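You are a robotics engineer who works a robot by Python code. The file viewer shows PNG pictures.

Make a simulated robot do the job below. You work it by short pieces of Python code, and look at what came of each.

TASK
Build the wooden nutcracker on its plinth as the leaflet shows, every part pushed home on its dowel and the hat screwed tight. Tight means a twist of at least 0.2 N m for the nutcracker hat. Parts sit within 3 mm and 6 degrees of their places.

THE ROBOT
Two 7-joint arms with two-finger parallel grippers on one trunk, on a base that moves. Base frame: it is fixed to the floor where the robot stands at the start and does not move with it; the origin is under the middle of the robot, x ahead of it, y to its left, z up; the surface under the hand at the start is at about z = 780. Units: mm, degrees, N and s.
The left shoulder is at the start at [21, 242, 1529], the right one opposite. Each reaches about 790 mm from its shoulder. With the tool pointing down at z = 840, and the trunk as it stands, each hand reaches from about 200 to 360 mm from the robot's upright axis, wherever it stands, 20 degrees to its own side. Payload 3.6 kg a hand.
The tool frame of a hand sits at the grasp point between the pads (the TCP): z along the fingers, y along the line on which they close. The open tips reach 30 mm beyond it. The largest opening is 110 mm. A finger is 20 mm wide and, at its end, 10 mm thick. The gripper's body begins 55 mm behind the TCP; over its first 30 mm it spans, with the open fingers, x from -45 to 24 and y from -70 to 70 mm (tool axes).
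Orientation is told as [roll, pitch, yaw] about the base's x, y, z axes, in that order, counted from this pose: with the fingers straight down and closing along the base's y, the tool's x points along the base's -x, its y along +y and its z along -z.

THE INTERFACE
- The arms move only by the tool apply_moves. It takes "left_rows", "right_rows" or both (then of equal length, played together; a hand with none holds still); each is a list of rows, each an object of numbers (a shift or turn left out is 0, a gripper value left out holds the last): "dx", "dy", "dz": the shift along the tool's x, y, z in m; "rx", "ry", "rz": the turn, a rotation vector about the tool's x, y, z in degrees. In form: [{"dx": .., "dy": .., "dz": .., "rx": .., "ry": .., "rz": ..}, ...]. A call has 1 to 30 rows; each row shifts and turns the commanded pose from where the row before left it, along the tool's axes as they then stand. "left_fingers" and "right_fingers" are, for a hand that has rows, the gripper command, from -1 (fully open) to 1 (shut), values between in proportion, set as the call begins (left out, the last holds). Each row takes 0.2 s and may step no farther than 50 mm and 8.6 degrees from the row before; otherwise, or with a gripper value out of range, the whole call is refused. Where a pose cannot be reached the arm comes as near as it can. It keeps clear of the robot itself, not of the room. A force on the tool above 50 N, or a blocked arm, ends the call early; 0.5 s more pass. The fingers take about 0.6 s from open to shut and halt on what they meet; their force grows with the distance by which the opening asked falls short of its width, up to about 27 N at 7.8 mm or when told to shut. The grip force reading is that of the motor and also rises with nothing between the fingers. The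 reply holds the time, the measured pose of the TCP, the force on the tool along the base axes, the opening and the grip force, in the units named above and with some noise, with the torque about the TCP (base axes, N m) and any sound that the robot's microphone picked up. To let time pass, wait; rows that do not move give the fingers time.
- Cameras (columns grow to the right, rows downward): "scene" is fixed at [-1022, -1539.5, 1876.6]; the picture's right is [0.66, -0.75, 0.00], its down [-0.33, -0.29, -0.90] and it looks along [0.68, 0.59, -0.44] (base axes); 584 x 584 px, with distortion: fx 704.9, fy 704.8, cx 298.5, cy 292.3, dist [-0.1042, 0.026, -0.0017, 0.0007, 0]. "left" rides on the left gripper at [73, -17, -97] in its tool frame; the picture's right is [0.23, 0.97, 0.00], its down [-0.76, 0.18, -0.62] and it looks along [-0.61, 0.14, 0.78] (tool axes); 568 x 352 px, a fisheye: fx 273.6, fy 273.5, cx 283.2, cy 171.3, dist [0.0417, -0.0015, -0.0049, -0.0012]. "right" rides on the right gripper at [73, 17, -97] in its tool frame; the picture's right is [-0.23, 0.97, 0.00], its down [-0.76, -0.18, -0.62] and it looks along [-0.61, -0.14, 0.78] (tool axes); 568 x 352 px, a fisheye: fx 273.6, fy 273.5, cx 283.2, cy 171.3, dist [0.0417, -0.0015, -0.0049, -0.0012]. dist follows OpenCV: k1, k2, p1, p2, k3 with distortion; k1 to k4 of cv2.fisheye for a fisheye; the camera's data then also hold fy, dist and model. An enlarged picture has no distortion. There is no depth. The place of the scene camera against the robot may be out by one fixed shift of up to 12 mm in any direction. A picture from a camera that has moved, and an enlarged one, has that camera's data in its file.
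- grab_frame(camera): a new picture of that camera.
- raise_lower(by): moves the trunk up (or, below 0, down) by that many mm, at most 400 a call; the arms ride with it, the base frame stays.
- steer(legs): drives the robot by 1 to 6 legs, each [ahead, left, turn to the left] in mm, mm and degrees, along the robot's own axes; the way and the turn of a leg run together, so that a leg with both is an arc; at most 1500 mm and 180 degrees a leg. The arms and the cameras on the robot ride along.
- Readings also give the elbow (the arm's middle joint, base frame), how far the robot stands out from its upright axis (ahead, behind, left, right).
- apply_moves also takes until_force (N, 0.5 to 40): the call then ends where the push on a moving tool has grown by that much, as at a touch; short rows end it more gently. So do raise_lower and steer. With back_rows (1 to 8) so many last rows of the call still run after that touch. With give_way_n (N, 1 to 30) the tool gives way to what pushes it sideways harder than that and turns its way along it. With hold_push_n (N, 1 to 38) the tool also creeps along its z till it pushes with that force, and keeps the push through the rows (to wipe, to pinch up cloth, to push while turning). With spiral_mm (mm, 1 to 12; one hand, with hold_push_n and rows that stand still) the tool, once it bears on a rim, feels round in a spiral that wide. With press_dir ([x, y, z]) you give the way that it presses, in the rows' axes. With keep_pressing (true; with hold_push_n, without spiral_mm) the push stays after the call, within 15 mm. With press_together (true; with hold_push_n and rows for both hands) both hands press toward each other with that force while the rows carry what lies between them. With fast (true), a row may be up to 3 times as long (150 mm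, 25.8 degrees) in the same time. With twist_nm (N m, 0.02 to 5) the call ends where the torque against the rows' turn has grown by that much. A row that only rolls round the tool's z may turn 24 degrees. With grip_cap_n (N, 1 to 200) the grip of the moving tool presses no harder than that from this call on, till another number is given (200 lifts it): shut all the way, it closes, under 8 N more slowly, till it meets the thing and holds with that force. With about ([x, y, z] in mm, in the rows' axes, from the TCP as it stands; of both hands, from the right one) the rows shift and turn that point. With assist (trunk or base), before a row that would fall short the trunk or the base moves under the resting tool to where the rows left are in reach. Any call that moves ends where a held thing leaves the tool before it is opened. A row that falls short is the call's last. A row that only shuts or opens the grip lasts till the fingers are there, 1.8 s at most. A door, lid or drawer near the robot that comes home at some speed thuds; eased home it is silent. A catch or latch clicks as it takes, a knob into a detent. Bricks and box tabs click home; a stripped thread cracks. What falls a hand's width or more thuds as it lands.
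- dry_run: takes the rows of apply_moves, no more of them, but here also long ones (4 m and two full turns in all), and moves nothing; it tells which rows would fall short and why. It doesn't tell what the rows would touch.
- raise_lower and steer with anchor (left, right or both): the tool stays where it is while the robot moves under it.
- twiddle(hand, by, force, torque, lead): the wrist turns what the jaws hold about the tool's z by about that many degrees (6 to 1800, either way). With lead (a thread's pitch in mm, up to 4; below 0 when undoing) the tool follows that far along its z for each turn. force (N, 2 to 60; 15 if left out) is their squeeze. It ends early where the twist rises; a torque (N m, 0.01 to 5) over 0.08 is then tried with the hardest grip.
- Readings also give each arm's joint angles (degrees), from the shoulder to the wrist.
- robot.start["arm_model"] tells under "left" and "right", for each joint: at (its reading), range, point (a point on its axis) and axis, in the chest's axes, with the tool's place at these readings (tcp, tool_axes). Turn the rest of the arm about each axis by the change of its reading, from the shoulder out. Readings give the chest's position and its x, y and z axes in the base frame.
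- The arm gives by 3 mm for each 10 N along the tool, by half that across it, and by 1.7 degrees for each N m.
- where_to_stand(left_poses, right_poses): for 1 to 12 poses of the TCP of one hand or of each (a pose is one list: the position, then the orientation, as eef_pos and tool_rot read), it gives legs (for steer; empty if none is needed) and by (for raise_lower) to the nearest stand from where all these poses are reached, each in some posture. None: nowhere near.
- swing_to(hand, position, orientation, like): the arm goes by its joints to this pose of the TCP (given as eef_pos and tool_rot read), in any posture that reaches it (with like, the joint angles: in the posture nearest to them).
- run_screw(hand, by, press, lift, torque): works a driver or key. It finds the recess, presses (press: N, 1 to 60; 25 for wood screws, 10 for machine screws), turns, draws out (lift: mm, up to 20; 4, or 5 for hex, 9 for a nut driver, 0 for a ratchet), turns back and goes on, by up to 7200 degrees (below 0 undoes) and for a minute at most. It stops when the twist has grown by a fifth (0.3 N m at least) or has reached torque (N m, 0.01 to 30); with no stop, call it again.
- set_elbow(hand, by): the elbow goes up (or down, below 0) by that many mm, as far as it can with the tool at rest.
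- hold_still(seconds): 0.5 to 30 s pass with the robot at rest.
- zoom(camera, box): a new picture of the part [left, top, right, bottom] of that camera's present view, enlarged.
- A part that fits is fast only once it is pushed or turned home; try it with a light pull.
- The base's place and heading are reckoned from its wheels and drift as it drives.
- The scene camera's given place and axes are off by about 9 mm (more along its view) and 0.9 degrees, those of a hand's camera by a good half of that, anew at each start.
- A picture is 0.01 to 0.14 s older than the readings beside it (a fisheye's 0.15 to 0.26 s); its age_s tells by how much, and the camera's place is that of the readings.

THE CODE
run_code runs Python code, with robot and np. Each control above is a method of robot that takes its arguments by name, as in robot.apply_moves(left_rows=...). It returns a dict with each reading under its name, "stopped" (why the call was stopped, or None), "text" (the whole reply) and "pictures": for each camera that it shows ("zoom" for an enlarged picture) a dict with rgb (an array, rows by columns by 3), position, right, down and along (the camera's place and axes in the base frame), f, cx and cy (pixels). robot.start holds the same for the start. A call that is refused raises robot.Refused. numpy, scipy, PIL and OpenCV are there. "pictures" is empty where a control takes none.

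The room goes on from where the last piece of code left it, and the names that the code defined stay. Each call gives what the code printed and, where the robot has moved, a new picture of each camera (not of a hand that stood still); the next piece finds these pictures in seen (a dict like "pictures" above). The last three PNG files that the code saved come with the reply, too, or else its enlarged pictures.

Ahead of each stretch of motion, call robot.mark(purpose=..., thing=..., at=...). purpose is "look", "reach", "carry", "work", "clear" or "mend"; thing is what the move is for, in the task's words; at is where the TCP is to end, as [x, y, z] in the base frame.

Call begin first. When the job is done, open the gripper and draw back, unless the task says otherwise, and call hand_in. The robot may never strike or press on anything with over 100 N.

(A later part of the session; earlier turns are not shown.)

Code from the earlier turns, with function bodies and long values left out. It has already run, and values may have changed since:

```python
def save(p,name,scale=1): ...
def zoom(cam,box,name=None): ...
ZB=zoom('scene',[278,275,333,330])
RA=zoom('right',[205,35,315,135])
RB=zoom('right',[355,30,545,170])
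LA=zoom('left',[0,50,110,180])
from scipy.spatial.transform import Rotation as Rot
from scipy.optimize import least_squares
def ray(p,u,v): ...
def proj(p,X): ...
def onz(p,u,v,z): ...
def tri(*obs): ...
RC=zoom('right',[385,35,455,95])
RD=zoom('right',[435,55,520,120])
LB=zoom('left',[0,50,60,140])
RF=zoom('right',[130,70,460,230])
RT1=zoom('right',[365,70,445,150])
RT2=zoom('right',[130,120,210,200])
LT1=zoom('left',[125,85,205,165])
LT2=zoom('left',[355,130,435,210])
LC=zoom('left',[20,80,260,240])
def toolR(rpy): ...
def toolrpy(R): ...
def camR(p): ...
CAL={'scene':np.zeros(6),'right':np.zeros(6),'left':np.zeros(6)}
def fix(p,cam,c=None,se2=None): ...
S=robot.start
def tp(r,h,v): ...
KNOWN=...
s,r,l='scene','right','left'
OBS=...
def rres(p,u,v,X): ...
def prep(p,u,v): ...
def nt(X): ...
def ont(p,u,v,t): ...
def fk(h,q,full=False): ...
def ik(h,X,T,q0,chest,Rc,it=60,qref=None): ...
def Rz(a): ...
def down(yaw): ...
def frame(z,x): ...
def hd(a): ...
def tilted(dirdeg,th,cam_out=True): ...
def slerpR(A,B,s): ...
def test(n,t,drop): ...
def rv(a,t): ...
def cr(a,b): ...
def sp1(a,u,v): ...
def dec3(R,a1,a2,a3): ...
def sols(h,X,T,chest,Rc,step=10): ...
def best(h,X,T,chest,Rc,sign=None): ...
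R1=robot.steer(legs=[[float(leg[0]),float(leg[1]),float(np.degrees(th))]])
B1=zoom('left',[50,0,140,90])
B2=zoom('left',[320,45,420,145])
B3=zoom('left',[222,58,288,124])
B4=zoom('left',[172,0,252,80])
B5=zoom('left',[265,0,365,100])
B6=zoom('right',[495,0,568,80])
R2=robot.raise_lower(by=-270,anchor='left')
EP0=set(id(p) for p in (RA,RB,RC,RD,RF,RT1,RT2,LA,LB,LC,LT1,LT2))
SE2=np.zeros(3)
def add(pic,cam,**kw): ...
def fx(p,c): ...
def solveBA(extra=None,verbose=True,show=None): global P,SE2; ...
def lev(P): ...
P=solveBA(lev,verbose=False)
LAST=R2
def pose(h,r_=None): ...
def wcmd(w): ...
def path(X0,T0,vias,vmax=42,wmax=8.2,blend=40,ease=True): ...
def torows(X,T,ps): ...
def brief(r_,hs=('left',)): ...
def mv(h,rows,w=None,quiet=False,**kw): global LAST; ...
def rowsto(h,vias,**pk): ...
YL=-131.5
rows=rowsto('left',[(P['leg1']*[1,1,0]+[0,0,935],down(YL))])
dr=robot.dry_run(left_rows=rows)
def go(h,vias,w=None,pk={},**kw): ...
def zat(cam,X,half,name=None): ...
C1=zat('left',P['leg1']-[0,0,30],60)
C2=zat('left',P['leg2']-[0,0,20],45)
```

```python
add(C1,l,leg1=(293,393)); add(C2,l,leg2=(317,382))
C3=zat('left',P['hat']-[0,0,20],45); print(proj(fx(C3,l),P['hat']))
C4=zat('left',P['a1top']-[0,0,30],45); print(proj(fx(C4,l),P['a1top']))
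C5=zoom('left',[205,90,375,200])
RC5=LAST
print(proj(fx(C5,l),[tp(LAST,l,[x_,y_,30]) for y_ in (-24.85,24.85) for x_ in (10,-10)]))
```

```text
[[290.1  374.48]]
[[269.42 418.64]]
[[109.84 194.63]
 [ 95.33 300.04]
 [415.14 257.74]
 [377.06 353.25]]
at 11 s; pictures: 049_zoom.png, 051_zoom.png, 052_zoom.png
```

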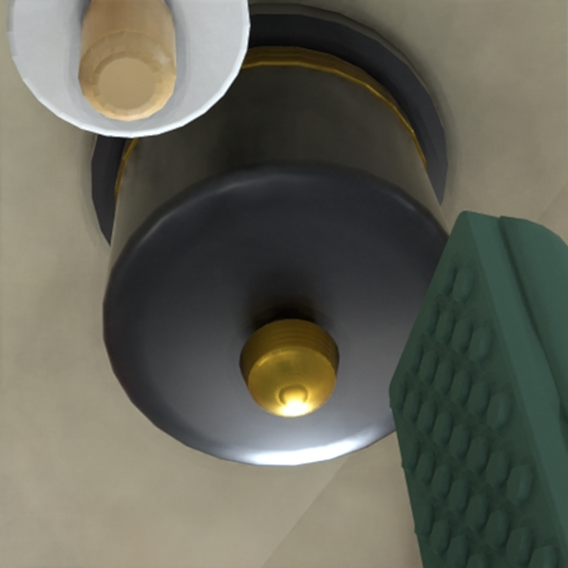

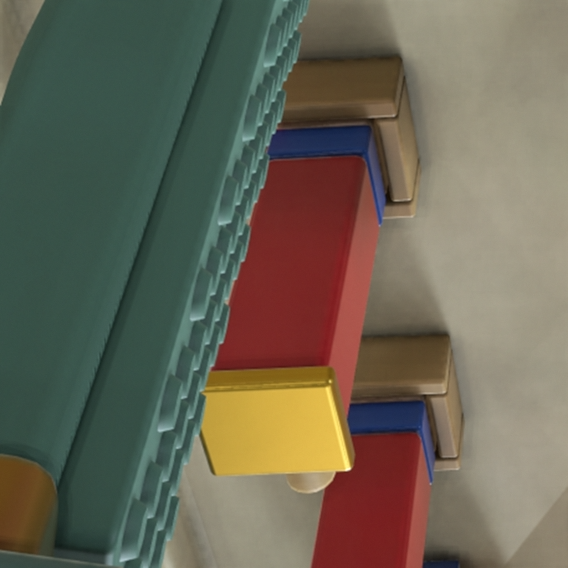

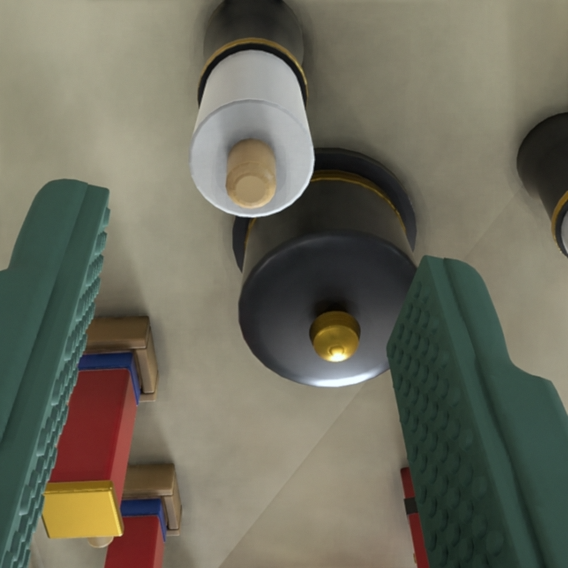

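```python
add(C3,l,hat=(293,398))
FING=[(r,RT1,170,194,S,1,1),(r,RT1,164,400,S,-1,1),(r,RT2,342,137,S,1,-1),(r,RT2,443,317,S,-1,-1),
(l,LT1,393,177,S,1,-1),(l,LT1,397,371,S,-1,-1),(l,LT2,196,134,S,1,1),(l,LT2,100,301,S,-1,1),
(l,C3,461,209,RC5,1,1),(l,C3,388,391,RC5,-1,1),(l,C1,103,392,RC5,1,-1),(l,C5,99,288,RC5,-1,-1)]
KN=[k for k in KNOWN if k[0]=='scene']
FP=np.array([10,0,30.])
# camera place in the tool frame, as given
MNT={h:(toolR(S[h+'_tool_rot']).T@(S['pictures'][h]['position']-np.array(S[h+'_eef_pos'])),toolR(S[h+'_tool_rot']).T@camR(S['pictures'][h])) for h in (l,r)}
print(MNT)
def toolof(p,h):
    T=camR(p)@MNT[h][1].T; return np.array(p['position'])-T@MNT[h][0],T
def solveBA(extra=None,verbose=True,show=None):
    global SE2,P,FP
    names=[n for n in OBS if len(OBS[n])>1]; ci={'scene':0,'right':1,'left':2}
    X0=np.array([tri(*[(fx(p,c),u,v) for c,p,u,v in OBS[n]])[0] for n in names]); nn_=len(names)
    al=[(c,p,u,v,i) for i,n in enumerate(names) for c,p,u,v in OBS[n]]+[(k[0],k[1],k[2],k[3],nn_+i) for i,k in enumerate(KN+FING)]
    pr=[prep(p,u,v) for c,p,u,v,i in al]
    C=np.array([ci[a[0]] for a in al]);I=np.array([a[4] for a in al]);O=np.array([a[0] for a in pr]);M=np.array([a[1] for a in pr]);D=np.array([a[2] for a in pr])
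    nk=len(KN)+len(FING); E=np.array([(a[0]=='scene' or id(a[1]) in EP0) for a in al]); E[-nk:]=False
    XK=np.array([k[4] for k in KN]); FT=[toolof(k[1],k[0]) for k in FING]; FX=np.array([a[0] for a in FT]); FR=np.array([a[1] for a in FT])
    Fs=np.array([[k[5],k[6],k[4][k[0]+'_grip_width']/2] for k in FING])
    def fpts(fp): return FX+np.einsum('nij,nj->ni',FR,np.stack([Fs[:,0]*fp[0],Fs[:,1]*(Fs[:,2]+fp[1]),np.full(len(Fs),fp[2])],1))
    dist=np.linalg.norm(np.vstack([X0,XK,fpts(FP)])[I]-O,axis=1)
    sg=np.where(C==0,.7,0.1+dist*0.0009); sg[-nk:]=[1.5]*len(KN)+[.25]*len(FING)
    keys=[None if (a[0]=='scene' or j>=len(al)-nk) else tuple(np.round(np.array(a[1]['position'])/3)) for j,a in enumerate(al)]
    uk=[None]+sorted(set(k for k in keys if k)); G=np.array([uk.index(k) for k in keys]); ng=len(uk)-1
    n0=24+6*ng
    def res(x):
        c=x[:18].reshape(3,6); X=np.vstack([x[n0:].reshape(-1,3),XK,fpts(x[21:24])]); g=np.vstack([np.zeros(6),x[24:n0].reshape(-1,6)])
        cc=c[C]+g[G]
        o=O+np.einsum('nij,nj->ni',M,cc[:,:3]); d=np.einsum('nij,nj->ni',M,Rot.from_rotvec(np.radians(cc[:,3:])).apply(D))
        Z=Rz(x[20]); o[E]=o[E]@Z.T+[x[18],x[19],0]; d[E]=d[E]@Z.T
        w=X[I]-o; return w-d*np.sum(w*d,1)[:,None]
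    def f(x):
        c=x[:18].reshape(3,6); g=x[24:n0].reshape(-1,6)
        return np.concatenate([(res(x)/sg[:,None]).ravel(),c[0,:3]/10,c[0,3:]/.7,c[1,:3]/5,c[1,3:]/.5,c[2,:3]/5,c[2,3:]/.5,x[18:20]/15,x[20:21]/1.5,(x[21:24]-[10,0,30])/[.5,1,.5],(g[:,:3]/.25).ravel(),(g[:,3:]/.06).ravel()]+([extra(dict(zip(names,x[n0:].reshape(-1,3))))] if extra else []))
    x=np.concatenate([CAL['scene'],CAL['right'],CAL['left'],SE2,FP,np.zeros(6*ng),X0.ravel()])
    for it in range(4):
        r0=f(x); J=np.stack([(f(x+1e-4*e_)-r0)/1e-4 for e_ in np.eye(len(x))],1)
        w=1/np.sqrt(np.maximum(1,np.abs(r0)/2)) if it else np.ones(len(r0))
        x=x-np.linalg.lstsq(J*w[:,None],r0*w,rcond=None)[0]
    CAL['scene'],CAL['right'],CAL['left'],SE2,FP=x[:6],x[6:12],x[12:18],x[18:21],x[21:24]
    P=dict(zip(names,x[n0:].reshape(-1,3))); e=np.linalg.norm(res(x),axis=1)
    if verbose:
        print(CAL,SE2,FP); print('sd',np.sqrt(np.diag(np.linalg.inv(J.T@J)))[6:24]); print('pose dev',np.abs(x[24:n0].reshape(-1,6)).max(0))
        for i,n in enumerate(names):
            if show is None or n in show or (e[I==i]/sg[I==i]).max()>2.5: print(n,P[n],e[I==i].round(1))
        print(e[-nk:])
    return P
P=solveBA(lev,show=['leg1','leg2','hat','dowL','dowR','bodyDL','bodyDR','stud','pFL'])
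print(toolof(C1,l)[0],toolof(C3,l)[0],toolof(C5,l)[0],toolrpy(toolof(C1,l)[1]),toolrpy(toolof(C3,l)[1]),toolrpy(toolof(C5,l)[1]))
c1=fx(C1,l); print('leg top dia',np.linalg.norm(onz(c1,209,352,858)-onz(c1,378,352,858)),'dowel dia',np.linalg.norm(onz(c1,258,385,869)-onz(c1,327,385,869)))
```

```text
{'left': (array([ 71.83, -18.53, -96.46]), array([[ 0.23, -0.76, -0.61],
       [ 0.97,  0.18,  0.14],
       [ 0.  , -0.62,  0.78]])), 'right': (array([ 70.9,  17. , -98.9]), array([[-0.23, -0.76, -0.61],
       [ 0.97, -0.18, -0.14],
       [ 0.  , -0.62,  0.78]]))}
{'scene': array([ 8.15, 16.47, -9.39, -0.62,  0.17, -0.65]), 'right': array([-0.41, -2.2 , 11.51, -0.03,  0.11,  0.18]), 'left': array([ 1.82, -3.86,  4.07,  0.08,  0.1 ,  0.05])} [ 2.01  0.31 -0.47] [ 9.62  0.23 29.94]
sd [0.29 0.53 0.64 0.18 0.09 0.07 0.23 0.45 0.73 0.14 0.08 0.07 0.97 1.3  0.12 0.09 0.2  0.47]
pose dev [0.13 0.09 0.1  0.04 0.02 0.08]
dowL [ 444.77 -492.67  819.22] [0.3 0.1 0.2 0.5]
dowR [ 425.08 -514.67  819.19] [0.5 0.  0.1 0.4]
pFL [ 434.61 -430.91  803.81] [0.2 0.5 0.3 1.2]
pFR [ 363.33 -511.88  803.59] [0.8 0.3 1.  1.6]
pBR [ 436.81 -576.21  804.05] [0.7 1.1 0.3 2.4]
leg1 [595.82 -40.99 871.84] [0.4 0.6 0.8 0.4 0.2]
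leg2 [ 660.89 -113.93  871.9 ] [0.4 0.8 0.2 0.1]
hat [ 586.3  -104.26  844.09] [0.7 0.9 1.3 1.1 0.5]
bodyDL [ 584.22 -229.33  870.89] [0.2 1.  0.4]
trayFL [522.32  67.16 792.61] [2.7 2.6 0.4]
bodyDR [ 577.42 -260.63  870.83] [0.1 0.3]
stud [ 498.89 -305.56  839.07] [0.1 0. ]
[1.24 0.52 1.4  0.21 0.08 0.15 0.12 0.15 0.06 0.06 0.14 0.31 0.17 0.27 0.23 0.65]
[598.25 -40.09 935.54] [598.25 -40.09 935.54] [598.25 -40.09 935.54] [  -0.14   -0.27 -131.63] [  -0.14   -0.27 -131.63] [  -0.14   -0.27 -131.63]
leg top dia 26.10055511860889 dowel dia 10.151105141085033
at 11 s; pictures: none, as the robot has not moved
```

```python
g=robot.grab_frame(camera='left'); print(g.keys(), g['text'])
for i in range(4):
    a=robot.hold_still(seconds=0.5); p=robot.grab_frame(camera='left')['pictures']['left']
    X,T=pose(l,a); print(a['left_eef_pos'],a['left_tool_rot'],a['left_ft_force'],p['position'],T.T@(p['position']-X))
for nme,rr,p in (('S',S,S['pictures'][l]),('R1',R1,B1),('now',RC5,C1)):
    X,T=pose(l,rr); Xf,Tf=fk(l,rr['left_joint angles']); Rc=np.array(rr['chest axes']).T
    print(nme,T.T@(p['position']-X),p['position']-X-T@[73,-17,-97], np.degrees(Rot.from_matrix((T.T@camR(p))@MNT[l][1].T).as_rotvec()),'fk-read',Rc@Xf+rr['chest position']-X)
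```

```text
dict_keys(['stopped', 'text', 'taken', 'pictures']) taken
[596.4, -41.6, 934.3] [-0.1, -0.1, -131.6] [1.0, 0.8, -0.6] [ 632.3   26.  1031.7] [ 74.22 -18.21 -97.5 ]
[596.4, -41.6, 934.4] [-0.1, -0.1, -131.5] [0.7, 0.7, -0.3] [ 632.3   26.  1031.8] [ 74.25 -18.08 -97.5 ]
[596.4, -41.6, 934.4] [-0.1, -0.1, -131.5] [0.0, 0.7, -0.1] [ 632.4   26.  1031.8] [ 74.31 -18.   -97.5 ]
[596.4, -41.6, 934.4] [-0.1, -0.1, -131.5] [-0.4, 0.5, 0.3] [ 632.4   26.  1031.8] [ 74.31 -18.   -97.5 ]
S [ 71.83 -18.53 -96.46] [ 1.17 -1.53 -0.54] [0. 0. 0.] fk-read [ 0.04  0.24 -0.38]
R1 [ 74.08 -17.5  -96.3 ] [-1.19 -0.02 -0.7 ] [-0.07 -0.19 -0.  ] fk-read [-1.08 -0.28 -1.11]
now [ 74.35 -18.06 -97.5 ] [0.11 1.71 0.5 ] [ 0.04 -0.17  0.03] fk-read [-0.4   0.5  -1.29]
at 13 s; pictures: scene
```

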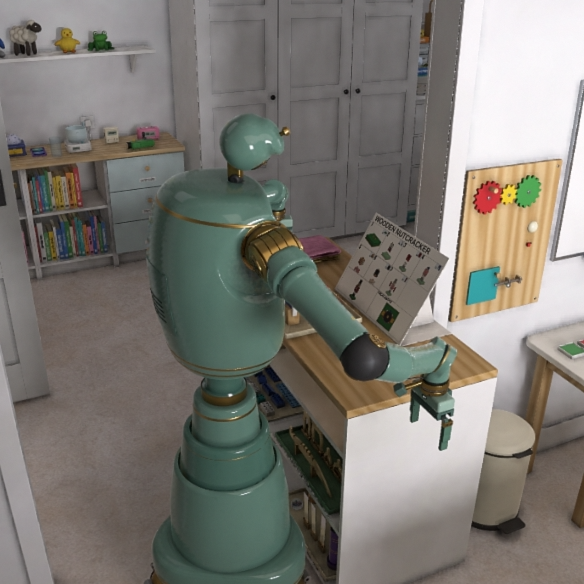

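```python
Ms=[pose(l,rr)[1].T@camR(p) for rr,p in ((S,S['pictures'][l]),(R1,B1),(RC5,C1))]
Ml=Rot.from_matrix(np.array(Ms)).mean().as_matrix()
Mr=Rot.from_matrix(np.array([pose(r,rr)[1].T@camR(p) for rr,p in ((S,S['pictures'][r]),(R1,B6))])).mean().as_matrix()
np.set_printoptions(precision=4); print(Ml,Mr); 
# the mount looks at a point on the tool's axis
for M_,c_ in ((Ml,np.array([73,-17,-97.])),(Mr,np.array([73,17,-97.]))): print(c_+M_[:,2]*(73/-M_[0,2]))
np.set_printoptions(precision=2)
MNT={l:(np.array([73,-17,-97.]),Ml),r:(np.array([73,17,-97.]),Mr)}
P=solveBA(lev,show=['leg1','leg2','hat','dowL','dowR','bodyDL','bodyDR','stud','pFL','gFL','bFL'])
print(toolof(C1,l)[0],toolrpy(toolof(C1,l)[1]))
```

```text
[[ 0.2273 -0.7615 -0.607 ]
 [ 0.9738  0.1782  0.1412]
 [ 0.0006 -0.6232  0.7821]] [[-0.2261 -0.7619 -0.6069]
 [ 0.9741 -0.1757 -0.1423]
 [ 0.0018 -0.6234  0.7819]]
[ 0.     -0.0178 -2.9476]
[ 0.     -0.1142 -2.9471]
{'scene': array([  9.05,  10.4 , -10.94,  -0.79,   0.15,  -0.62]), 'right': array([ 0.84,  1.48, 11.84,  0.4 , -0.09, -0.01]), 'left': array([-0.06, -3.13,  4.92,  0.4 ,  0.19,  0.02])} [ 0.76 -0.09 -0.42] [ 9.59  0.24 30.06]
sd [0.29 0.53 0.64 0.18 0.09 0.07 0.23 0.45 0.73 0.14 0.08 0.07 0.97 1.3  0.12 0.09 0.2  0.47]
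pose dev [0.16 0.12 0.07 0.04 0.03 0.08]
dowL [ 444.11 -493.28  818.75] [0.2 0.2 0.2 0.4]
dowR [ 424.48 -515.34  818.75] [0.3 0.2 0.3 0.4]
pFL [ 433.71 -431.51  803.37] [0.3 0.6 0.4 1.1]
pBR [ 436.18 -576.94  803.6 ] [0.7 1.  0.2 2.3]
gFL [ 433.65 -428.64  783.03] [0.2 0.4 0.7]
leg1 [594.3  -41.28 870.53] [0.2 0.4 1.1 0.5 0.2]
leg2 [ 659.68 -114.33  870.55] [0.5 1.  0.1 0.2]
hat [ 584.94 -104.6   842.7 ] [0.4 1.1 0.9 1.1 0.4]
bodyDL [ 583.08 -229.87  870.  ] [0.1 0.9 0.4]
trayFL [520.08  66.06 791.67] [2.8 2.3 0.4]
bodyDR [ 576.3  -261.19  869.97] [0.1 0.2]
bFL [ 567.61 -212.14  782.48] [0.2 0.6 1.1]
stud [ 497.75 -306.2   838.53] [0. 0.]
[0.87 0.16 1.58 0.4  0.15 0.08 0.03 0.18 0.12 0.04 0.06 0.18 0.19 0.3  0.22 0.62]
[596.46 -39.78 934.85] [  -0.15   -0.15 -131.62]
at 13 s; pictures: none, as the robot has not moved
```

```python
import inspect
def here(h):
    p=robot.grab_frame(camera=h)['pictures'][h]; return toolof(p,h)
def rowsto(h,vias,**pk):
    X,T=here(h); return torows(X,T,path(X,T,vias,**pk))
def grip(h,w=0,n=1,**kw): return mv(h,[{}]*n,w,**kw)
Xl=onz(fx(C1,l),293,393,P['leg1'][2]); print(Xl)
robot.mark(purpose='reach',thing='first leg',at=[594,-41,862])
go(l,[([Xl[0],Xl[1],862],down(YL))],pk=dict(vmax=25))
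print(here(l)[0])
D1=zoom(l,[200,90,370,240])
```

```text
[594.35 -40.85 870.53]
t 14.6 stopped: None
  left [595.8, -43.5, 861.6] [0.4, 0.2, -131.6] F [0.9, -0.4, 0.0] M [0.01, 0.01, 0.0] w 49.7 0.1 q [7.8, 48.8, 2.0, 89.0, 86.2, -113.7, -72.5] elb [318.7, 41.3, 1053.4]
  > left joints allow a turn about the tool's z of: [100.0, -350.0]
[594.47 -45.51 860.9 ]
at 15 s; pictures: scene, left, 067_zoom.png
```

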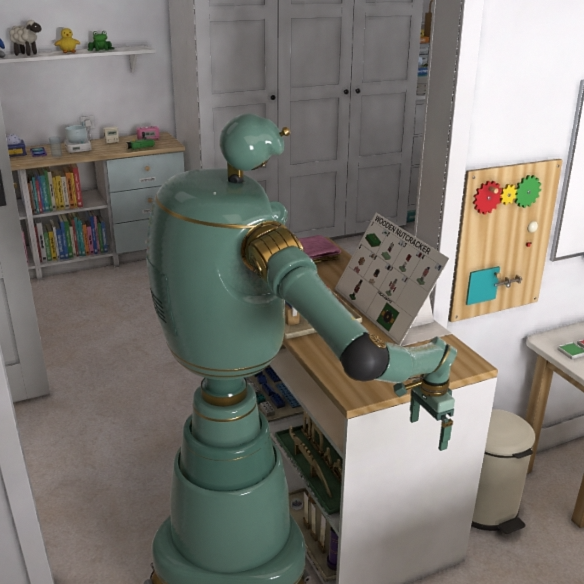

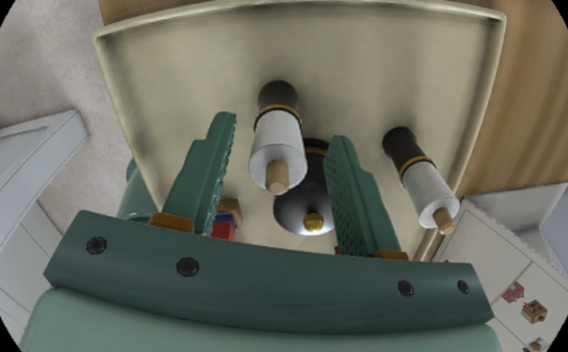

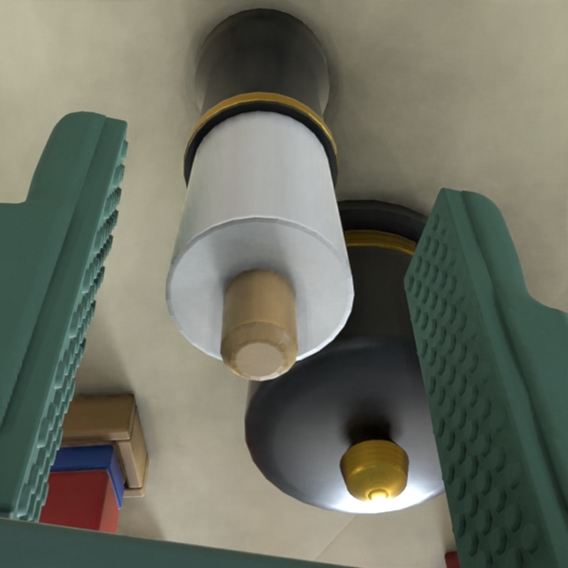

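```python
def intool(p,h):
    q=dict(p); q['position']=MNT[h][0].copy(); q['right'],q['down'],q['along']=MNT[h][1].T; return fix(q,h)
d1=intool(D1,l); c1=intool(C1,l)
for z in (-8,-9,-10): print(z,onz(d1,259,358,z), 'before',onz(c1,293,393,z+72.8))
def circ(p,pts,z):
    Q=np.array([onz(p,u,v,z)[:2] for u,v in pts]); A=np.c_[2*Q,np.ones(len(Q))]; s_=np.linalg.lstsq(A,(Q**2).sum(1),rcond=None)[0]
    R_=np.sqrt(s_[2]+s_[0]**2+s_[1]**2); return s_[:2],R_,np.abs(np.linalg.norm(Q-s_[:2],axis=1)-R_).max()
for z in (2,3,4,5): print(z,circ(d1,[(166,290),(354,296),(260,217),(200,233),(320,237),(200,351),(322,347)],z),circ(c1,[(209,352),(378,352),(293,273),(293,432),(233,294),(353,295)],z+72.8))
print(onz(fx(D1,l),259,358,870.5), toolrpy(toolof(D1,l)[1]))
X,T=pose(l); print('by reading',X+T@onz(d1,259,358,-9)); X,T=pose(l,RC5); print('by reading before',X+T@onz(c1,293,393,63.8))
for rr in (RC5,LAST):
    Xf,Tf=fk(l,rr['left_joint angles']); Rc=np.array(rr['chest axes']).T; print(Rc@Xf+rr['chest position'],toolrpy(Rc@Tf),rr['chest position'],rr['chest axes'])
```

```text
-8 [-0.04 -2.13 -8.  ] before [-2.26 -0.65 64.8 ]
-9 [ 0.83 -2.31 -9.  ] before [-1.78 -0.76 63.8 ]
-10 [  1.7   -2.48 -10.  ] before [-1.3  -0.86 62.8 ]
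2 (array([ 2.03, -2.74]), np.float64(12.767792164690624), np.float64(0.16132477152889457)) (array([-0.99, -0.95]), np.float64(12.924612005602281), np.float64(0.15938491969861524))
3 (array([ 1.28, -2.59]), np.float64(12.90478330118812), np.float64(0.16305569442550727)) (array([-1.43, -0.86]), np.float64(13.002470366855297), np.float64(0.1603450606027117))
4 (array([ 0.52, -2.44]), np.float64(13.041774437685609), np.float64(0.16478661732210398)) (array([-1.87, -0.76]), np.float64(13.080328728108313), np.float64(0.16130520150682415))
5 (array([-0.23, -2.29]), np.float64(13.178765574183101), np.float64(0.16651754021871845)) (array([-2.31, -0.66]), np.float64(13.15818708936133), np.float64(0.1622653424108922))
[593.51 -42.86 870.5 ] [   0.38    0.09 -131.56]
by reading [594.56 -41.33 870.59]
by reading before [594.59 -42.34 870.5 ]
[596.1  -41.   933.01] [  -0.19   -0.12 -131.66] [72.5, -373.0, 1257.0] [[0.9122, -0.3995, -0.0909], [0.4012, 0.916, 0.0], [0.0833, -0.0365, 0.9959]]
[595.27 -44.96 861.57] [   0.48    0.09 -131.53] [72.9, -372.3, 1258.4] [[0.9122, -0.3995, -0.0913], [0.4012, 0.916, 0.0], [0.0836, -0.0366, 0.9958]]
at 15 s; pictures: none, as the robot has not moved
```

```python
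def rowsto(h,vias,**pk):
    X,T=pose(h); return torows(X,T,path(X,T,vias,**pk))
def Zc(h,box):
    p=zoom(h,box); return intool(p,h)
def world(q,h,rr=None):
    X,T=pose(h,rr); w=dict(q); w['position']=X+T@q['position']
    for k in ('right','down','along'): w[k]=T@q[k]
    return w
add(D1,l,leg1=(259,358),hat=(379,497))
D2=Zc(l,[375,115,505,245]); RD2=LAST
mv(l,[dict(dy=-0.0022)],w=36)
grip(l,0)
D3=Zc(l,[200,60,370,240])
```

```text
t 15.5 stopped: None
  left [592.9, -42.2, 860.3] [0.4, 0.2, -131.6] F [0.5, 0.1, -0.4] M [0.01, -0.01, 0.02] w 35.6 0.1 q [7.0, 49.1, 2.5, 89.3, 86.3, -113.4, -72.7] elb [316.9, 45.7, 1056.2]
  > left joints allow a turn about the tool's z of: [100.0, -350.0]
t 16.1 stopped: None
  left [592.3, -41.7, 859.8] [0.3, 0.0, -131.6] F [1.1, -0.3, 0.2] M [-0.02, -0.02, -0.03] w 24.7 27.7 q [7.1, 49.1, 2.4, 89.3, 86.4, -113.6, -72.6] elb [316.9, 45.7, 1056.2]
  > left joints allow a turn about the tool's z of: [100.0, -350.0]
at 16 s; pictures: scene, left, 069_zoom.png, 072_zoom.png
```

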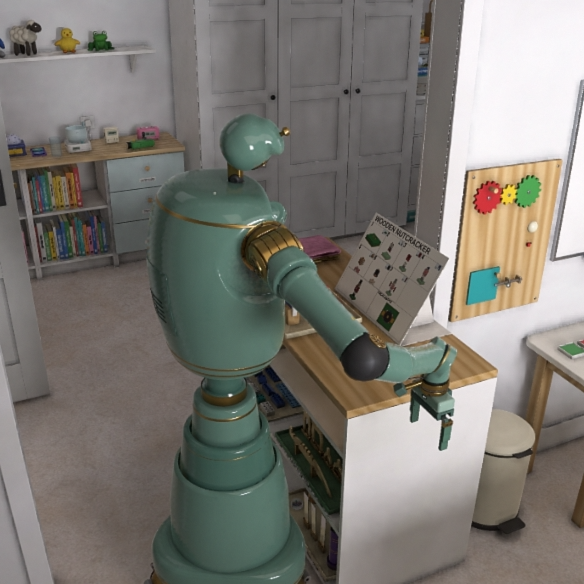

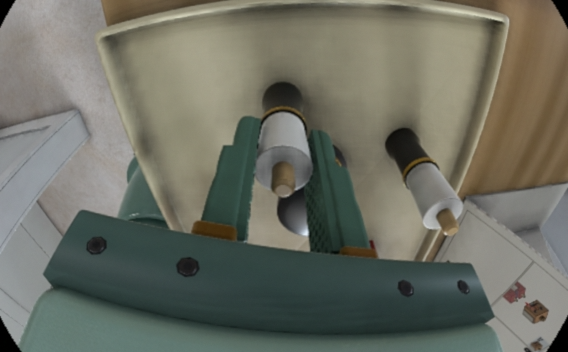

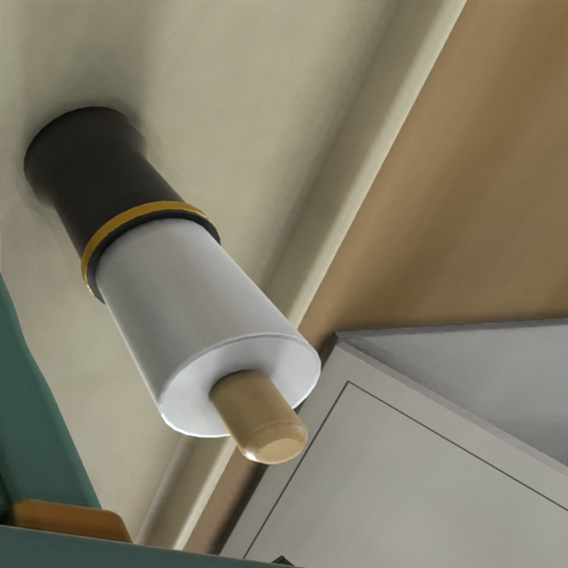

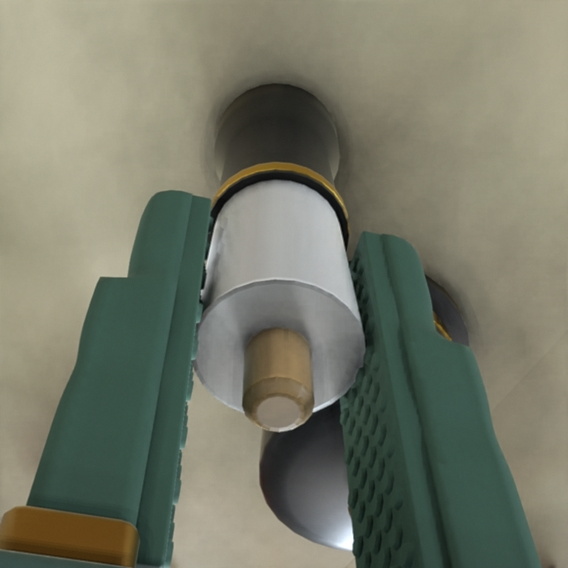

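```python
RD3=LAST
for z in (1,2,3,4): print(z,circ(D3,[(196,352),(365,352),(280,279),(225,296),(336,299),(220,403),(340,399)],z),onz(D3,278,412,z-13))
for z in (76,78,80): print(z,circ(D3,[(277,84),(240,95),(314,97),(218,125),(337,128),(215,150)],z))
Xf,Tf=fk(l,LAST['left_joint angles']); Rc=np.array(LAST['chest axes']).T; print(Rc@Xf+LAST['chest position'],here(l)[0])
save({'rgb':D3['rgb'][50:300,160:400]},'a.png',4)
```

```text
1 (array([2.11, 0.04]), np.float64(12.638073616135394), np.float64(0.5611120184939633)) [  2.57  -0.27 -12.  ]
2 (array([1.34, 0.23]), np.float64(12.775143629664138), np.float64(0.5671977269889492)) [  1.69  -0.06 -11.  ]
3 (array([0.58, 0.41]), np.float64(12.912213643192885), np.float64(0.5732834354839387)) [  0.81   0.15 -10.  ]
4 (array([-0.18,  0.59]), np.float64(13.04928365672163), np.float64(0.5793691439789814)) [-0.08  0.36 -9.  ]
76 (array([ 1.42, -0.08]), np.float64(13.58869788411206), np.float64(0.15619801238543118))
78 (array([0.57, 0.12]), np.float64(13.751240568432962), np.float64(0.15806639186044613))
80 (array([-0.27,  0.32]), np.float64(13.913783252753854), np.float64(0.15993477133543088))
[593.26 -42.24 861.67] [593.76 -42.88 860.48]
at 16 s; pictures: a.png
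```

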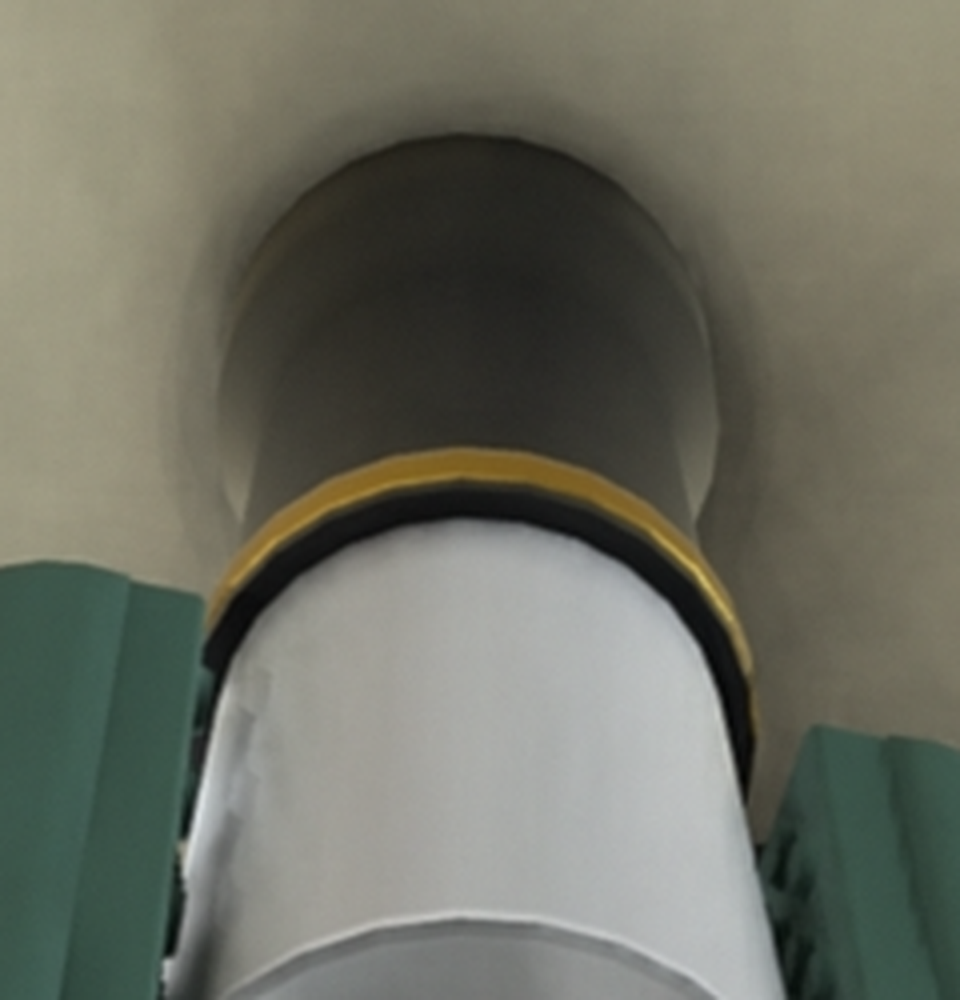

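```python
X,T=pose(l); dR_=P['dowR']
robot.mark(purpose='carry',thing='first leg',at=[424,-515,882])
go(l,[([X[0],X[1],985],down(YL),45),([dR_[0],dR_[1],985],down(YL),50),([dR_[0],dR_[1],912],down(YL))],pk=dict(vmax=45))
E1=Zc(l,[180,10,400,160]); RE1=LAST
e1=world(E1,l); print(proj(e1,[P[k] for k in('dowL','dowR','pFL','pBL','pFR','pBR')]))
E2=Zc(l,[245,40,325,120]); print(proj(world(E2,l),P['dowL']))
```

```text
t 19.9 stopped: None
  left [424.4, -517.2, 911.6] [-0.1, 0.0, -131.5] F [-0.1, -0.1, -0.8] M [0.01, -0.02, 0.02] w 24.7 27.2 q [51.4, 8.7, -64.1, 92.5, 94.2, -132.0, 8.1] elb [411.7, -233.0, 1050.4]
  > left joints allow a turn about the tool's z of: [180.0, -160.0]
[[283.95 230.63]
 [260.5  327.62]
 [136.66   8.8 ]
 [487.29 111.77]
 [108.25 383.02]
 [363.05 434.69]]
[[328.51 100.62]]
at 20 s; pictures: scene, left, 077_zoom.png, 078_zoom.png
```

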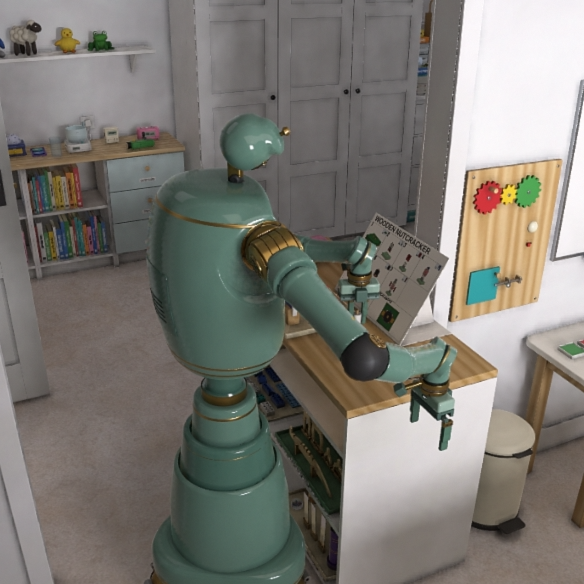

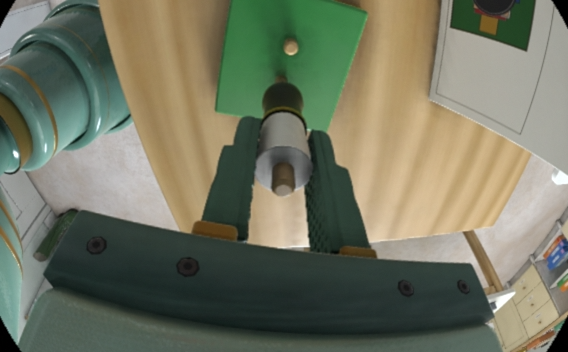

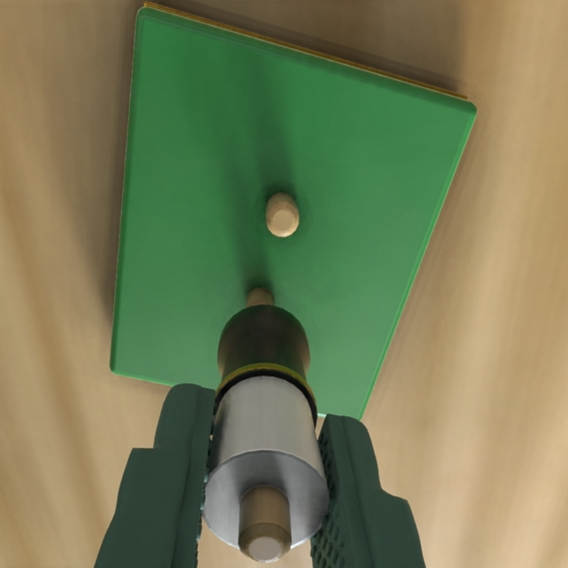

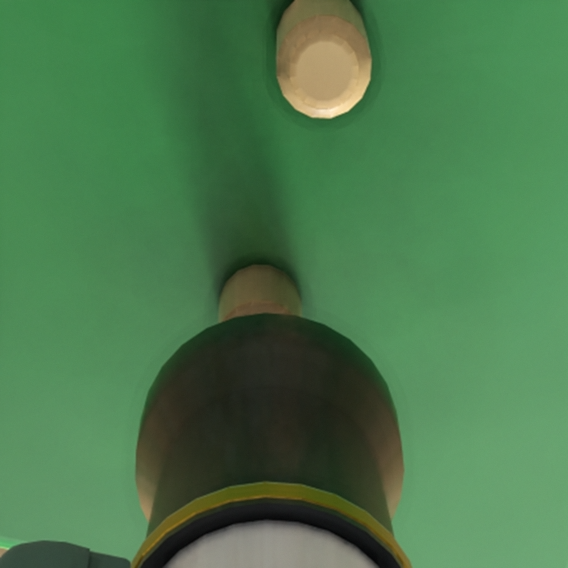

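```python
RAW={}
def raw(q,h,rr=None):
    # back from an in-tool picture to a picture with an uncorrected camera place taken from the TCP reading
    X,T=pose(h,rr); w=dict(q); w['position']=X+T@MNT[h][0]; w['right'],w['down'],w['along']=(T@MNT[h][1]).T; return w
def solveBA(extra=None,verbose=True,show=None,sp=1.0,sa=.12):
    global SE2,P,FP,PD
    names=[n for n in OBS if len(OBS[n])>1]; ci={'scene':0,'right':1,'left':2}
    X0=np.array([tri(*[(fx(p,c),u,v) for c,p,u,v in OBS[n]])[0] for n in names]); nn_=len(names)
    al=[(c,p,u,v,i) for i,n in enumerate(names) for c,p,u,v in OBS[n]]+[(k[0],k[1],k[2],k[3],nn_+i) for i,k in enumerate(KN+FING)]
    pr=[prep(p,u,v) for c,p,u,v,i in al]
    C=np.array([ci[a[0]] for a in al]);I=np.array([a[4] for a in al]);O=np.array([a[0] for a in pr]);M=np.array([a[1] for a in pr]);D=np.array([a[2] for a in pr])
    nk=len(KN)+len(FING); E=np.array([(a[0]=='scene' or id(a[1]) in EP0) for a in al]); E[-nk:]=False
    XK=np.array([k[4] for k in KN]); FT=[toolof(k[1],k[0]) for k in FING]; FX=np.array([a[0] for a in FT]); FR=np.array([a[1] for a in FT])
    Fs=np.array([[k[5],k[6],k[4][k[0]+'_grip_width']/2] for k in FING])
    def fpts(fp): return FX+np.einsum('nij,nj->ni',FR,np.stack([Fs[:,0]*fp[0],Fs[:,1]*(Fs[:,2]+fp[1]),np.full(len(Fs),fp[2])],1))
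    dist=np.linalg.norm(np.vstack([X0,XK,fpts(FP)])[I]-O,axis=1)
    sg=np.where(C==0,.6,0.1+dist*0.0008); sg[-nk:]=[1.5]*len(KN)+[.2]*len(FING)
    keys=[None if (a[0]=='scene' or j>=len(al)-nk) else tuple(np.round(np.array(a[1]['position']),0)) for j,a in enumerate(al)]
    uk=[None]+sorted(set(k for k in keys if k)); G=np.array([uk.index(k) for k in keys]); ng=len(uk)-1
    n0=24+6*ng
    def res(x):
        c=x[:18].reshape(3,6); X=np.vstack([x[n0:].reshape(-1,3),XK,fpts(x[21:24])]); g=np.vstack([np.zeros(6),x[24:n0].reshape(-1,6)])
        cc=c[C]+g[G]
        o=O+np.einsum('nij,nj->ni',M,cc[:,:3]); d=np.einsum('nij,nj->ni',M,Rot.from_rotvec(np.radians(cc[:,3:])).apply(D))
        Z=Rz(x[20]); o[E]=o[E]@Z.T+[x[18],x[19],0]; d[E]=d[E]@Z.T
        w=X[I]-o; return w-d*np.sum(w*d,1)[:,None]
    def f(x):
        c=x[:18].reshape(3,6); g=x[24:n0].reshape(-1,6)
        return np.concatenate([(res(x)/sg[:,None]).ravel(),c[0,:3]/10,c[0,3:]/.7,c[1,:3]/5,c[1,3:]/.5,c[2,:3]/5,c[2,3:]/.5,x[18:20]/15,x[20:21]/1.5,(x[21:24]-[10,0,30])/[.5,1,.5],(g[:,:3]/sp).ravel(),(g[:,3:]/sa).ravel()]+([extra(dict(zip(names,x[n0:].reshape(-1,3))))] if extra else []))
    x=np.concatenate([CAL['scene'],CAL['right'],CAL['left'],SE2,FP,np.zeros(6*ng),X0.ravel()])
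    for it in range(4):
        r0=f(x); J=np.stack([(f(x+1e-4*e_)-r0)/1e-4 for e_ in np.eye(len(x))],1)
        w=1/np.sqrt(np.maximum(1,np.abs(r0)/2)) if it else np.ones(len(r0))
        x=x-np.linalg.lstsq(J*w[:,None],r0*w,rcond=None)[0]
    CAL['scene'],CAL['right'],CAL['left'],SE2,FP=x[:6],x[6:12],x[12:18],x[18:21],x[21:24]
    P=dict(zip(names,x[n0:].reshape(-1,3))); e=np.linalg.norm(res(x),axis=1); PD=dict(zip(uk[1:],x[24:n0].reshape(-1,6)))
    if verbose:
        print(CAL,SE2,FP); print('sd',np.sqrt(np.diag(np.linalg.inv(J.T@J)))[6:24])
        for k in PD: print('  pose',np.array(k),PD[k])
        for i,n in enumerate(names):
            if show is None or n in show or (e[I==i]/sg[I==i]).max()>2.5: print(n,P[n],e[I==i].round(1))
        print(e[-nk:])
    return P
rE1,rE2,rD2=raw(E1,l,RE1),raw(E2,l,RE1),raw(D2,l,RD2)
add(rE2,l,dowL=(324,73)); add(rE1,l,pFL=(139,9),pBL=(477,108),pFR=(110,371),gFL=(144,2))
u,v=proj(fx(D1,l),onz(fx(dict(D2,position=D1['position'],right=D1['right'],down=D1['down'],along=D1['along']),l),279,450,870.5))[0]
add(D1,l,leg2=(u,v))
P=solveBA(lev,show=['leg1','leg2','hat','dowL','dowR','bodyDL','bodyDR','stud','pFL','pFR','pBL','gFL','bFL'])
```

```text
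{'scene': array([ 11.74,  11.74, -10.72,  -0.76,   0.06,  -0.54]), 'right': array([ 0.75,  1.77, 11.27,  0.46, -0.07,  0.05]), 'left': array([-0.17, -2.8 ,  4.23,  0.48,  0.23,  0.02])} [ 1.21 -0.66 -0.4 ] [ 9.63  0.43 29.95]
sd [0.37 0.54 0.6  0.19 0.13 0.08 0.32 0.49 0.67 0.16 0.12 0.07 1.31 1.55 0.13 0.08 0.18 0.47]
  pose [ 135. -863. 1209.] [-0.17 -0.12  0.59  0.06 -0.12  0.09]
  pose [ 288. -425. 1210.] [-0.23 -0.91  0.54 -0.01  0.11 -0.13]
  pose [ 291.  321. 1211.] [-0.38  0.61  0.28 -0.07  0.01  0.15]
  pose [ 437. -181. 1212.] [ 0.52 -0.42  0.88  0.    0.01 -0.08]
  pose [ 460. -451. 1009.] [ 0.54  4.34 -4.6  -0.04  0.03 -0.01]
  pose [630.  21. 958.] [-0.54 -0.96 -0.52  0.07 -0.03  0.05]
  pose [ 633.   26. 1032.] [-0.3   0.48  1.18  0.   -0.02 -0.01]
dowL [ 444.56 -492.97  818.33] [0.3 0.4 0.2 0.4 0.2]
dowR [ 424.68 -515.19  818.4 ] [0.3 0.2 0.2 0.5]
pFL [ 433.77 -431.48  803.11] [0.4 0.7 0.3 0.8 0.1]
pFR [ 362.93 -512.15  802.88] [0.9 0.6 1.  1.3 0.4]
pBR [ 436.38 -576.76  803.3 ] [0.5 1.  0.2 2.2]
pBL [ 507.02 -495.85  802.91] [0.7 0.4 0.2 0.5 0.1]
gFL [ 433.48 -428.74  782.9 ] [0.2 0.3 1.  0.3]
leg1 [593.72 -41.26 870.95] [0.3 0.4 1.  0.4 0.1 0.1]
leg2 [ 658.94 -114.11  870.85] [0.5 0.8 0.2 0.2 0.2]
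hat [ 584.52 -104.61  843.35] [0.7 1.2 1.3 1.  0.2 0.3]
bodyDL [ 582.86 -229.55  869.99] [0.1 1.  0.4]
trayFL [519.58  66.19 792.41] [2.7 2.1 0.2]
bodyDR [ 576.17 -260.83  869.93] [0.  0.2]
bFL [ 567.28 -211.81  782.6 ] [0.2 0.5 1.1]
stud [ 497.71 -305.91  838.47] [0. 0.]
[1.03 0.43 1.25 0.34 0.09 0.06 0.08 0.13 0.15 0.03 0.09 0.14 0.12 0.24 0.16 0.66]
at 20 s; pictures: none, as the robot has not moved
```

```python
def cmp(h):
    Xf,Tf=fk(h,LAST[h+'_joint angles']); Rc=np.array(LAST['chest axes']).T; a,b=here(h)
    print('read',pose(h)[0],LAST[h+'_tool_rot'],'fk',Rc@Xf+LAST['chest position'],toolrpy(Rc@Tf),'cam',a,toolrpy(b),'chest',LAST['chest position'])
cmp(l)
def pnp(obs,x0=None,free=4):
    # obs: (in-tool picture,u,v,model point); gives the model's pose in the tool frame, kept level by the tool's read tilt
    X,T=pose(l)
    def f(x):
        Rm=Rz(x[3]) if free==4 else Rot.from_rotvec(np.radians([x[4],x[5],x[3]])).as_matrix()
        out=[]
        for p,u,v,Q in obs:
            o,d=ray(p,u,v); w=T.T@(Rm@(Q-c0)+c0+x[:3]-X)-o; out.append(w-d*(w@d))
        return np.concatenate(out)
    c0=np.mean([o[3] for o in obs],0)
    so=least_squares(f,np.zeros(free),method='lm'); x=so.x
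    Rm=Rz(x[3]) if free==4 else Rot.from_rotvec(np.radians([x[4],x[5],x[3]])).as_matrix()
    print('shift',x,'res',np.linalg.norm(so.fun.reshape(-1,3),axis=1))
    return lambda Q: T.T@(Rm@(Q-c0)+c0+x[:3]-X)
ob=[(E2,324,73,P['dowL']),(E1,139,9,P['pFL']),(E1,477,108,P['pBL']),(E1,110,371,P['pFR']),(E1,144,2,P['gFL'])]
g_=pnp(ob); print(g_(P['dowR']),g_(P['dowL']))
g_=pnp(ob,free=6); print(g_(P['dowR']),g_(P['dowL']))
for z in (93,96,99,102): print(z,onz(E2,324,73,z),np.linalg.norm(onz(E2,276,68,z+2)-onz(E2,372,68,z+2)),circ(E2,[(259,264),(234,272),(285,272),(221,295),(299,295)],z+15.3))
E3=Zc(l,[200,70,260,130]); E4=Zc(l,[320,0,380,60])
```

```text
read [ 424.4 -517.2  911.6] [-0.1, 0.0, -131.5] fk [ 424.36 -517.93  913.02] [  -0.04    0.06 -131.46] cam [ 425.09 -518.9   912.64] [  -0.02    0.05 -131.58] chest [71.5, -373.1, 1259.1]
shift [-0.55  0.45 -7.66 -0.06] res [0.23 0.06 0.07 0.17 0.21]
[  1.65  -1.7  100.86] [ 31.46  -1.5  100.93]
shift [-0.53  0.45 -7.72 -0.08 -0.04  0.16] res [0.16 0.1  0.12 0.18 0.19]
[  1.69  -1.67 100.86] [ 31.51  -1.46 101.  ]
93 [33.3  -1.98 93.  ] 9.567181991294097 (array([ 4.39, -1.85]), np.float64(4.628057904074022), np.float64(0.0709325111676673))
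96 [32.67 -1.74 96.  ] 9.721324313565233 (array([ 3.37, -1.62]), np.float64(4.697652204025151), np.float64(0.0719991569531846))
99 [32.03 -1.5  99.  ] 9.87546663583636 (array([ 2.35, -1.39]), np.float64(4.767246503976281), np.float64(0.07306580273869656))
102 [ 31.39  -1.25 102.  ] 10.029608958107497 (array([ 1.32, -1.17]), np.float64(4.836840803927403), np.float64(0.07413244852421119))
at 20 s; pictures: 081_zoom.png, 082_zoom.png
```

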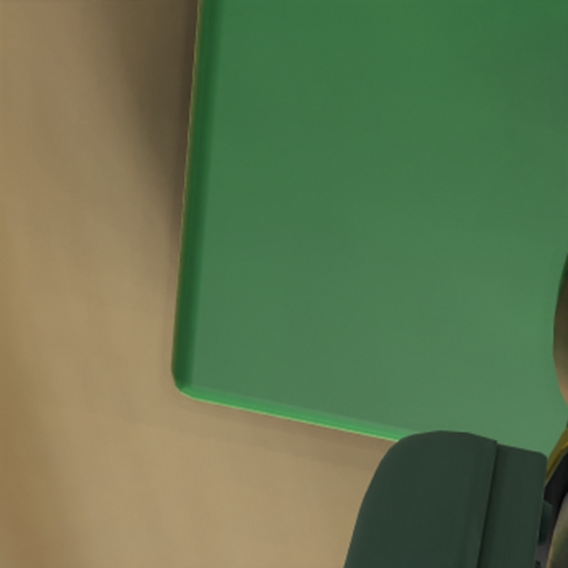

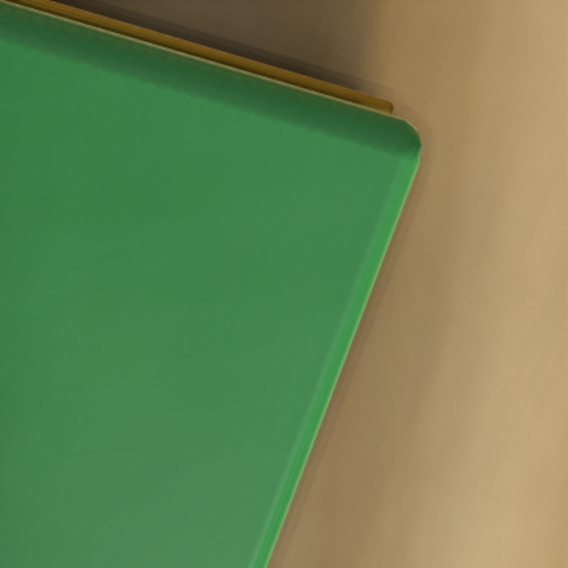

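```python
mv(l,[dict(dx=.0007,dy=-.0011,dz=.011),dict(dx=.00035,dy=-.0006,dz=.007)])
cmp(l)
F1=Zc(l,[180,0,400,160]); F2=Zc(l,[250,40,330,120]); RF1=LAST
```

```text
t 20.6 stopped: None
  left [425.6, -515.0, 894.5] [0.0, -0.1, -131.5] F [0.0, -1.4, 1.7] M [-0.09, 0.01, 0.01] w 24.7 27.1 q [48.5, 8.6, -63.0, 91.5, 89.9, -130.0, 4.6] elb [400.9, -227.7, 1040.8]
  > left joints allow a turn about the tool's z of: [170.0, -160.0]
read [ 425.6 -515.   894.5] [0.0, -0.1, -131.5] fk [ 423.77 -514.85  896.22] [  -0.02   -0.11 -131.54] cam [ 425.22 -515.41  894.43] [  -0.04   -0.03 -131.54] chest [71.4, -373.0, 1259.6]
at 21 s; pictures: scene, left, 085_zoom.png, 086_zoom.png
```

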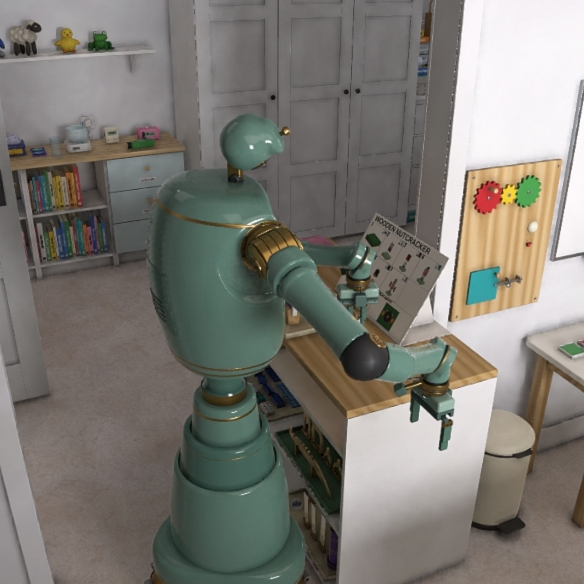

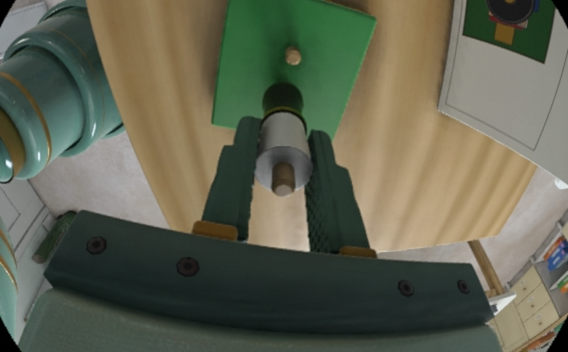

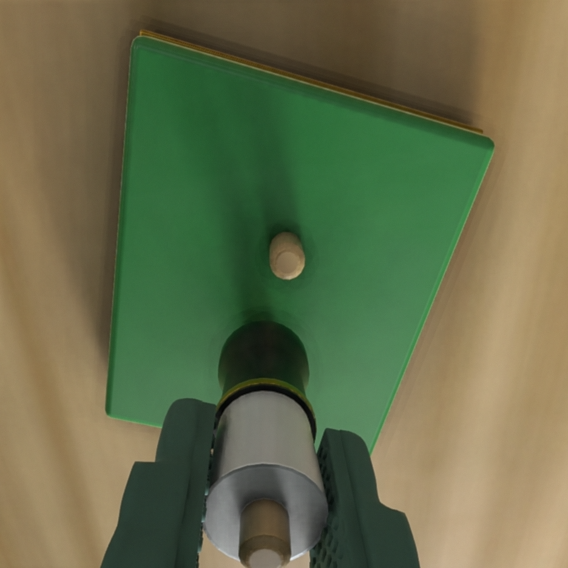

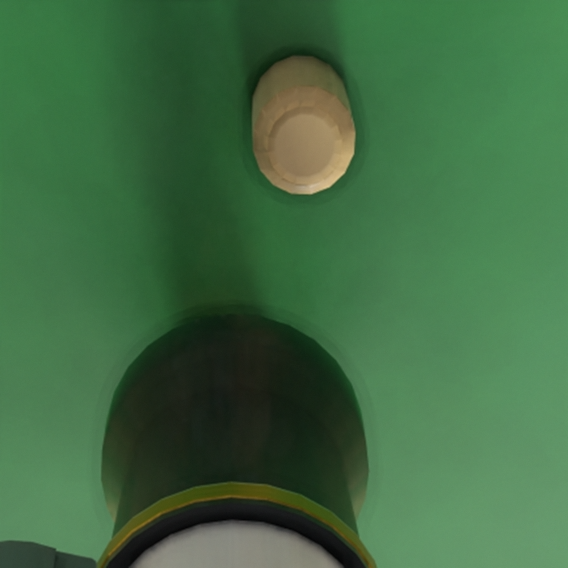

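```python
ob=[(F2,304,146,P['dowL']),(F1,134,39,P['pFL']),(F1,495,145,P['pBL']),(F1,106,415,P['pFR']),(F1,140,30,P['gFL'])]
g_=pnp(ob); print(g_(P['dowR']),g_(P['dowL']))
for z in (77,78.5,80): print(z,circ(F2,[(236,313),(180,325),(292,325),(130,368),(342,368),(103,450),(366,450)],z))
```

```text
shift [ 0.79  0.3  -5.3  -0.12] res [0.35 0.14 0.25 0.03 0.13]
[ 0.1  -0.24 81.4 ] [29.91 -0.02 81.42]
77 (array([ 1.35, -0.01]), np.float64(13.601234333768785), np.float64(0.25172875702524955))
78.5 (array([0.72, 0.14]), np.float64(13.721994573861247), np.float64(0.253963761907265))
80 (array([0.09, 0.3 ]), np.float64(13.842754813953704), np.float64(0.2561987667892005))
at 21 s; pictures: none, as the robot has not moved
```

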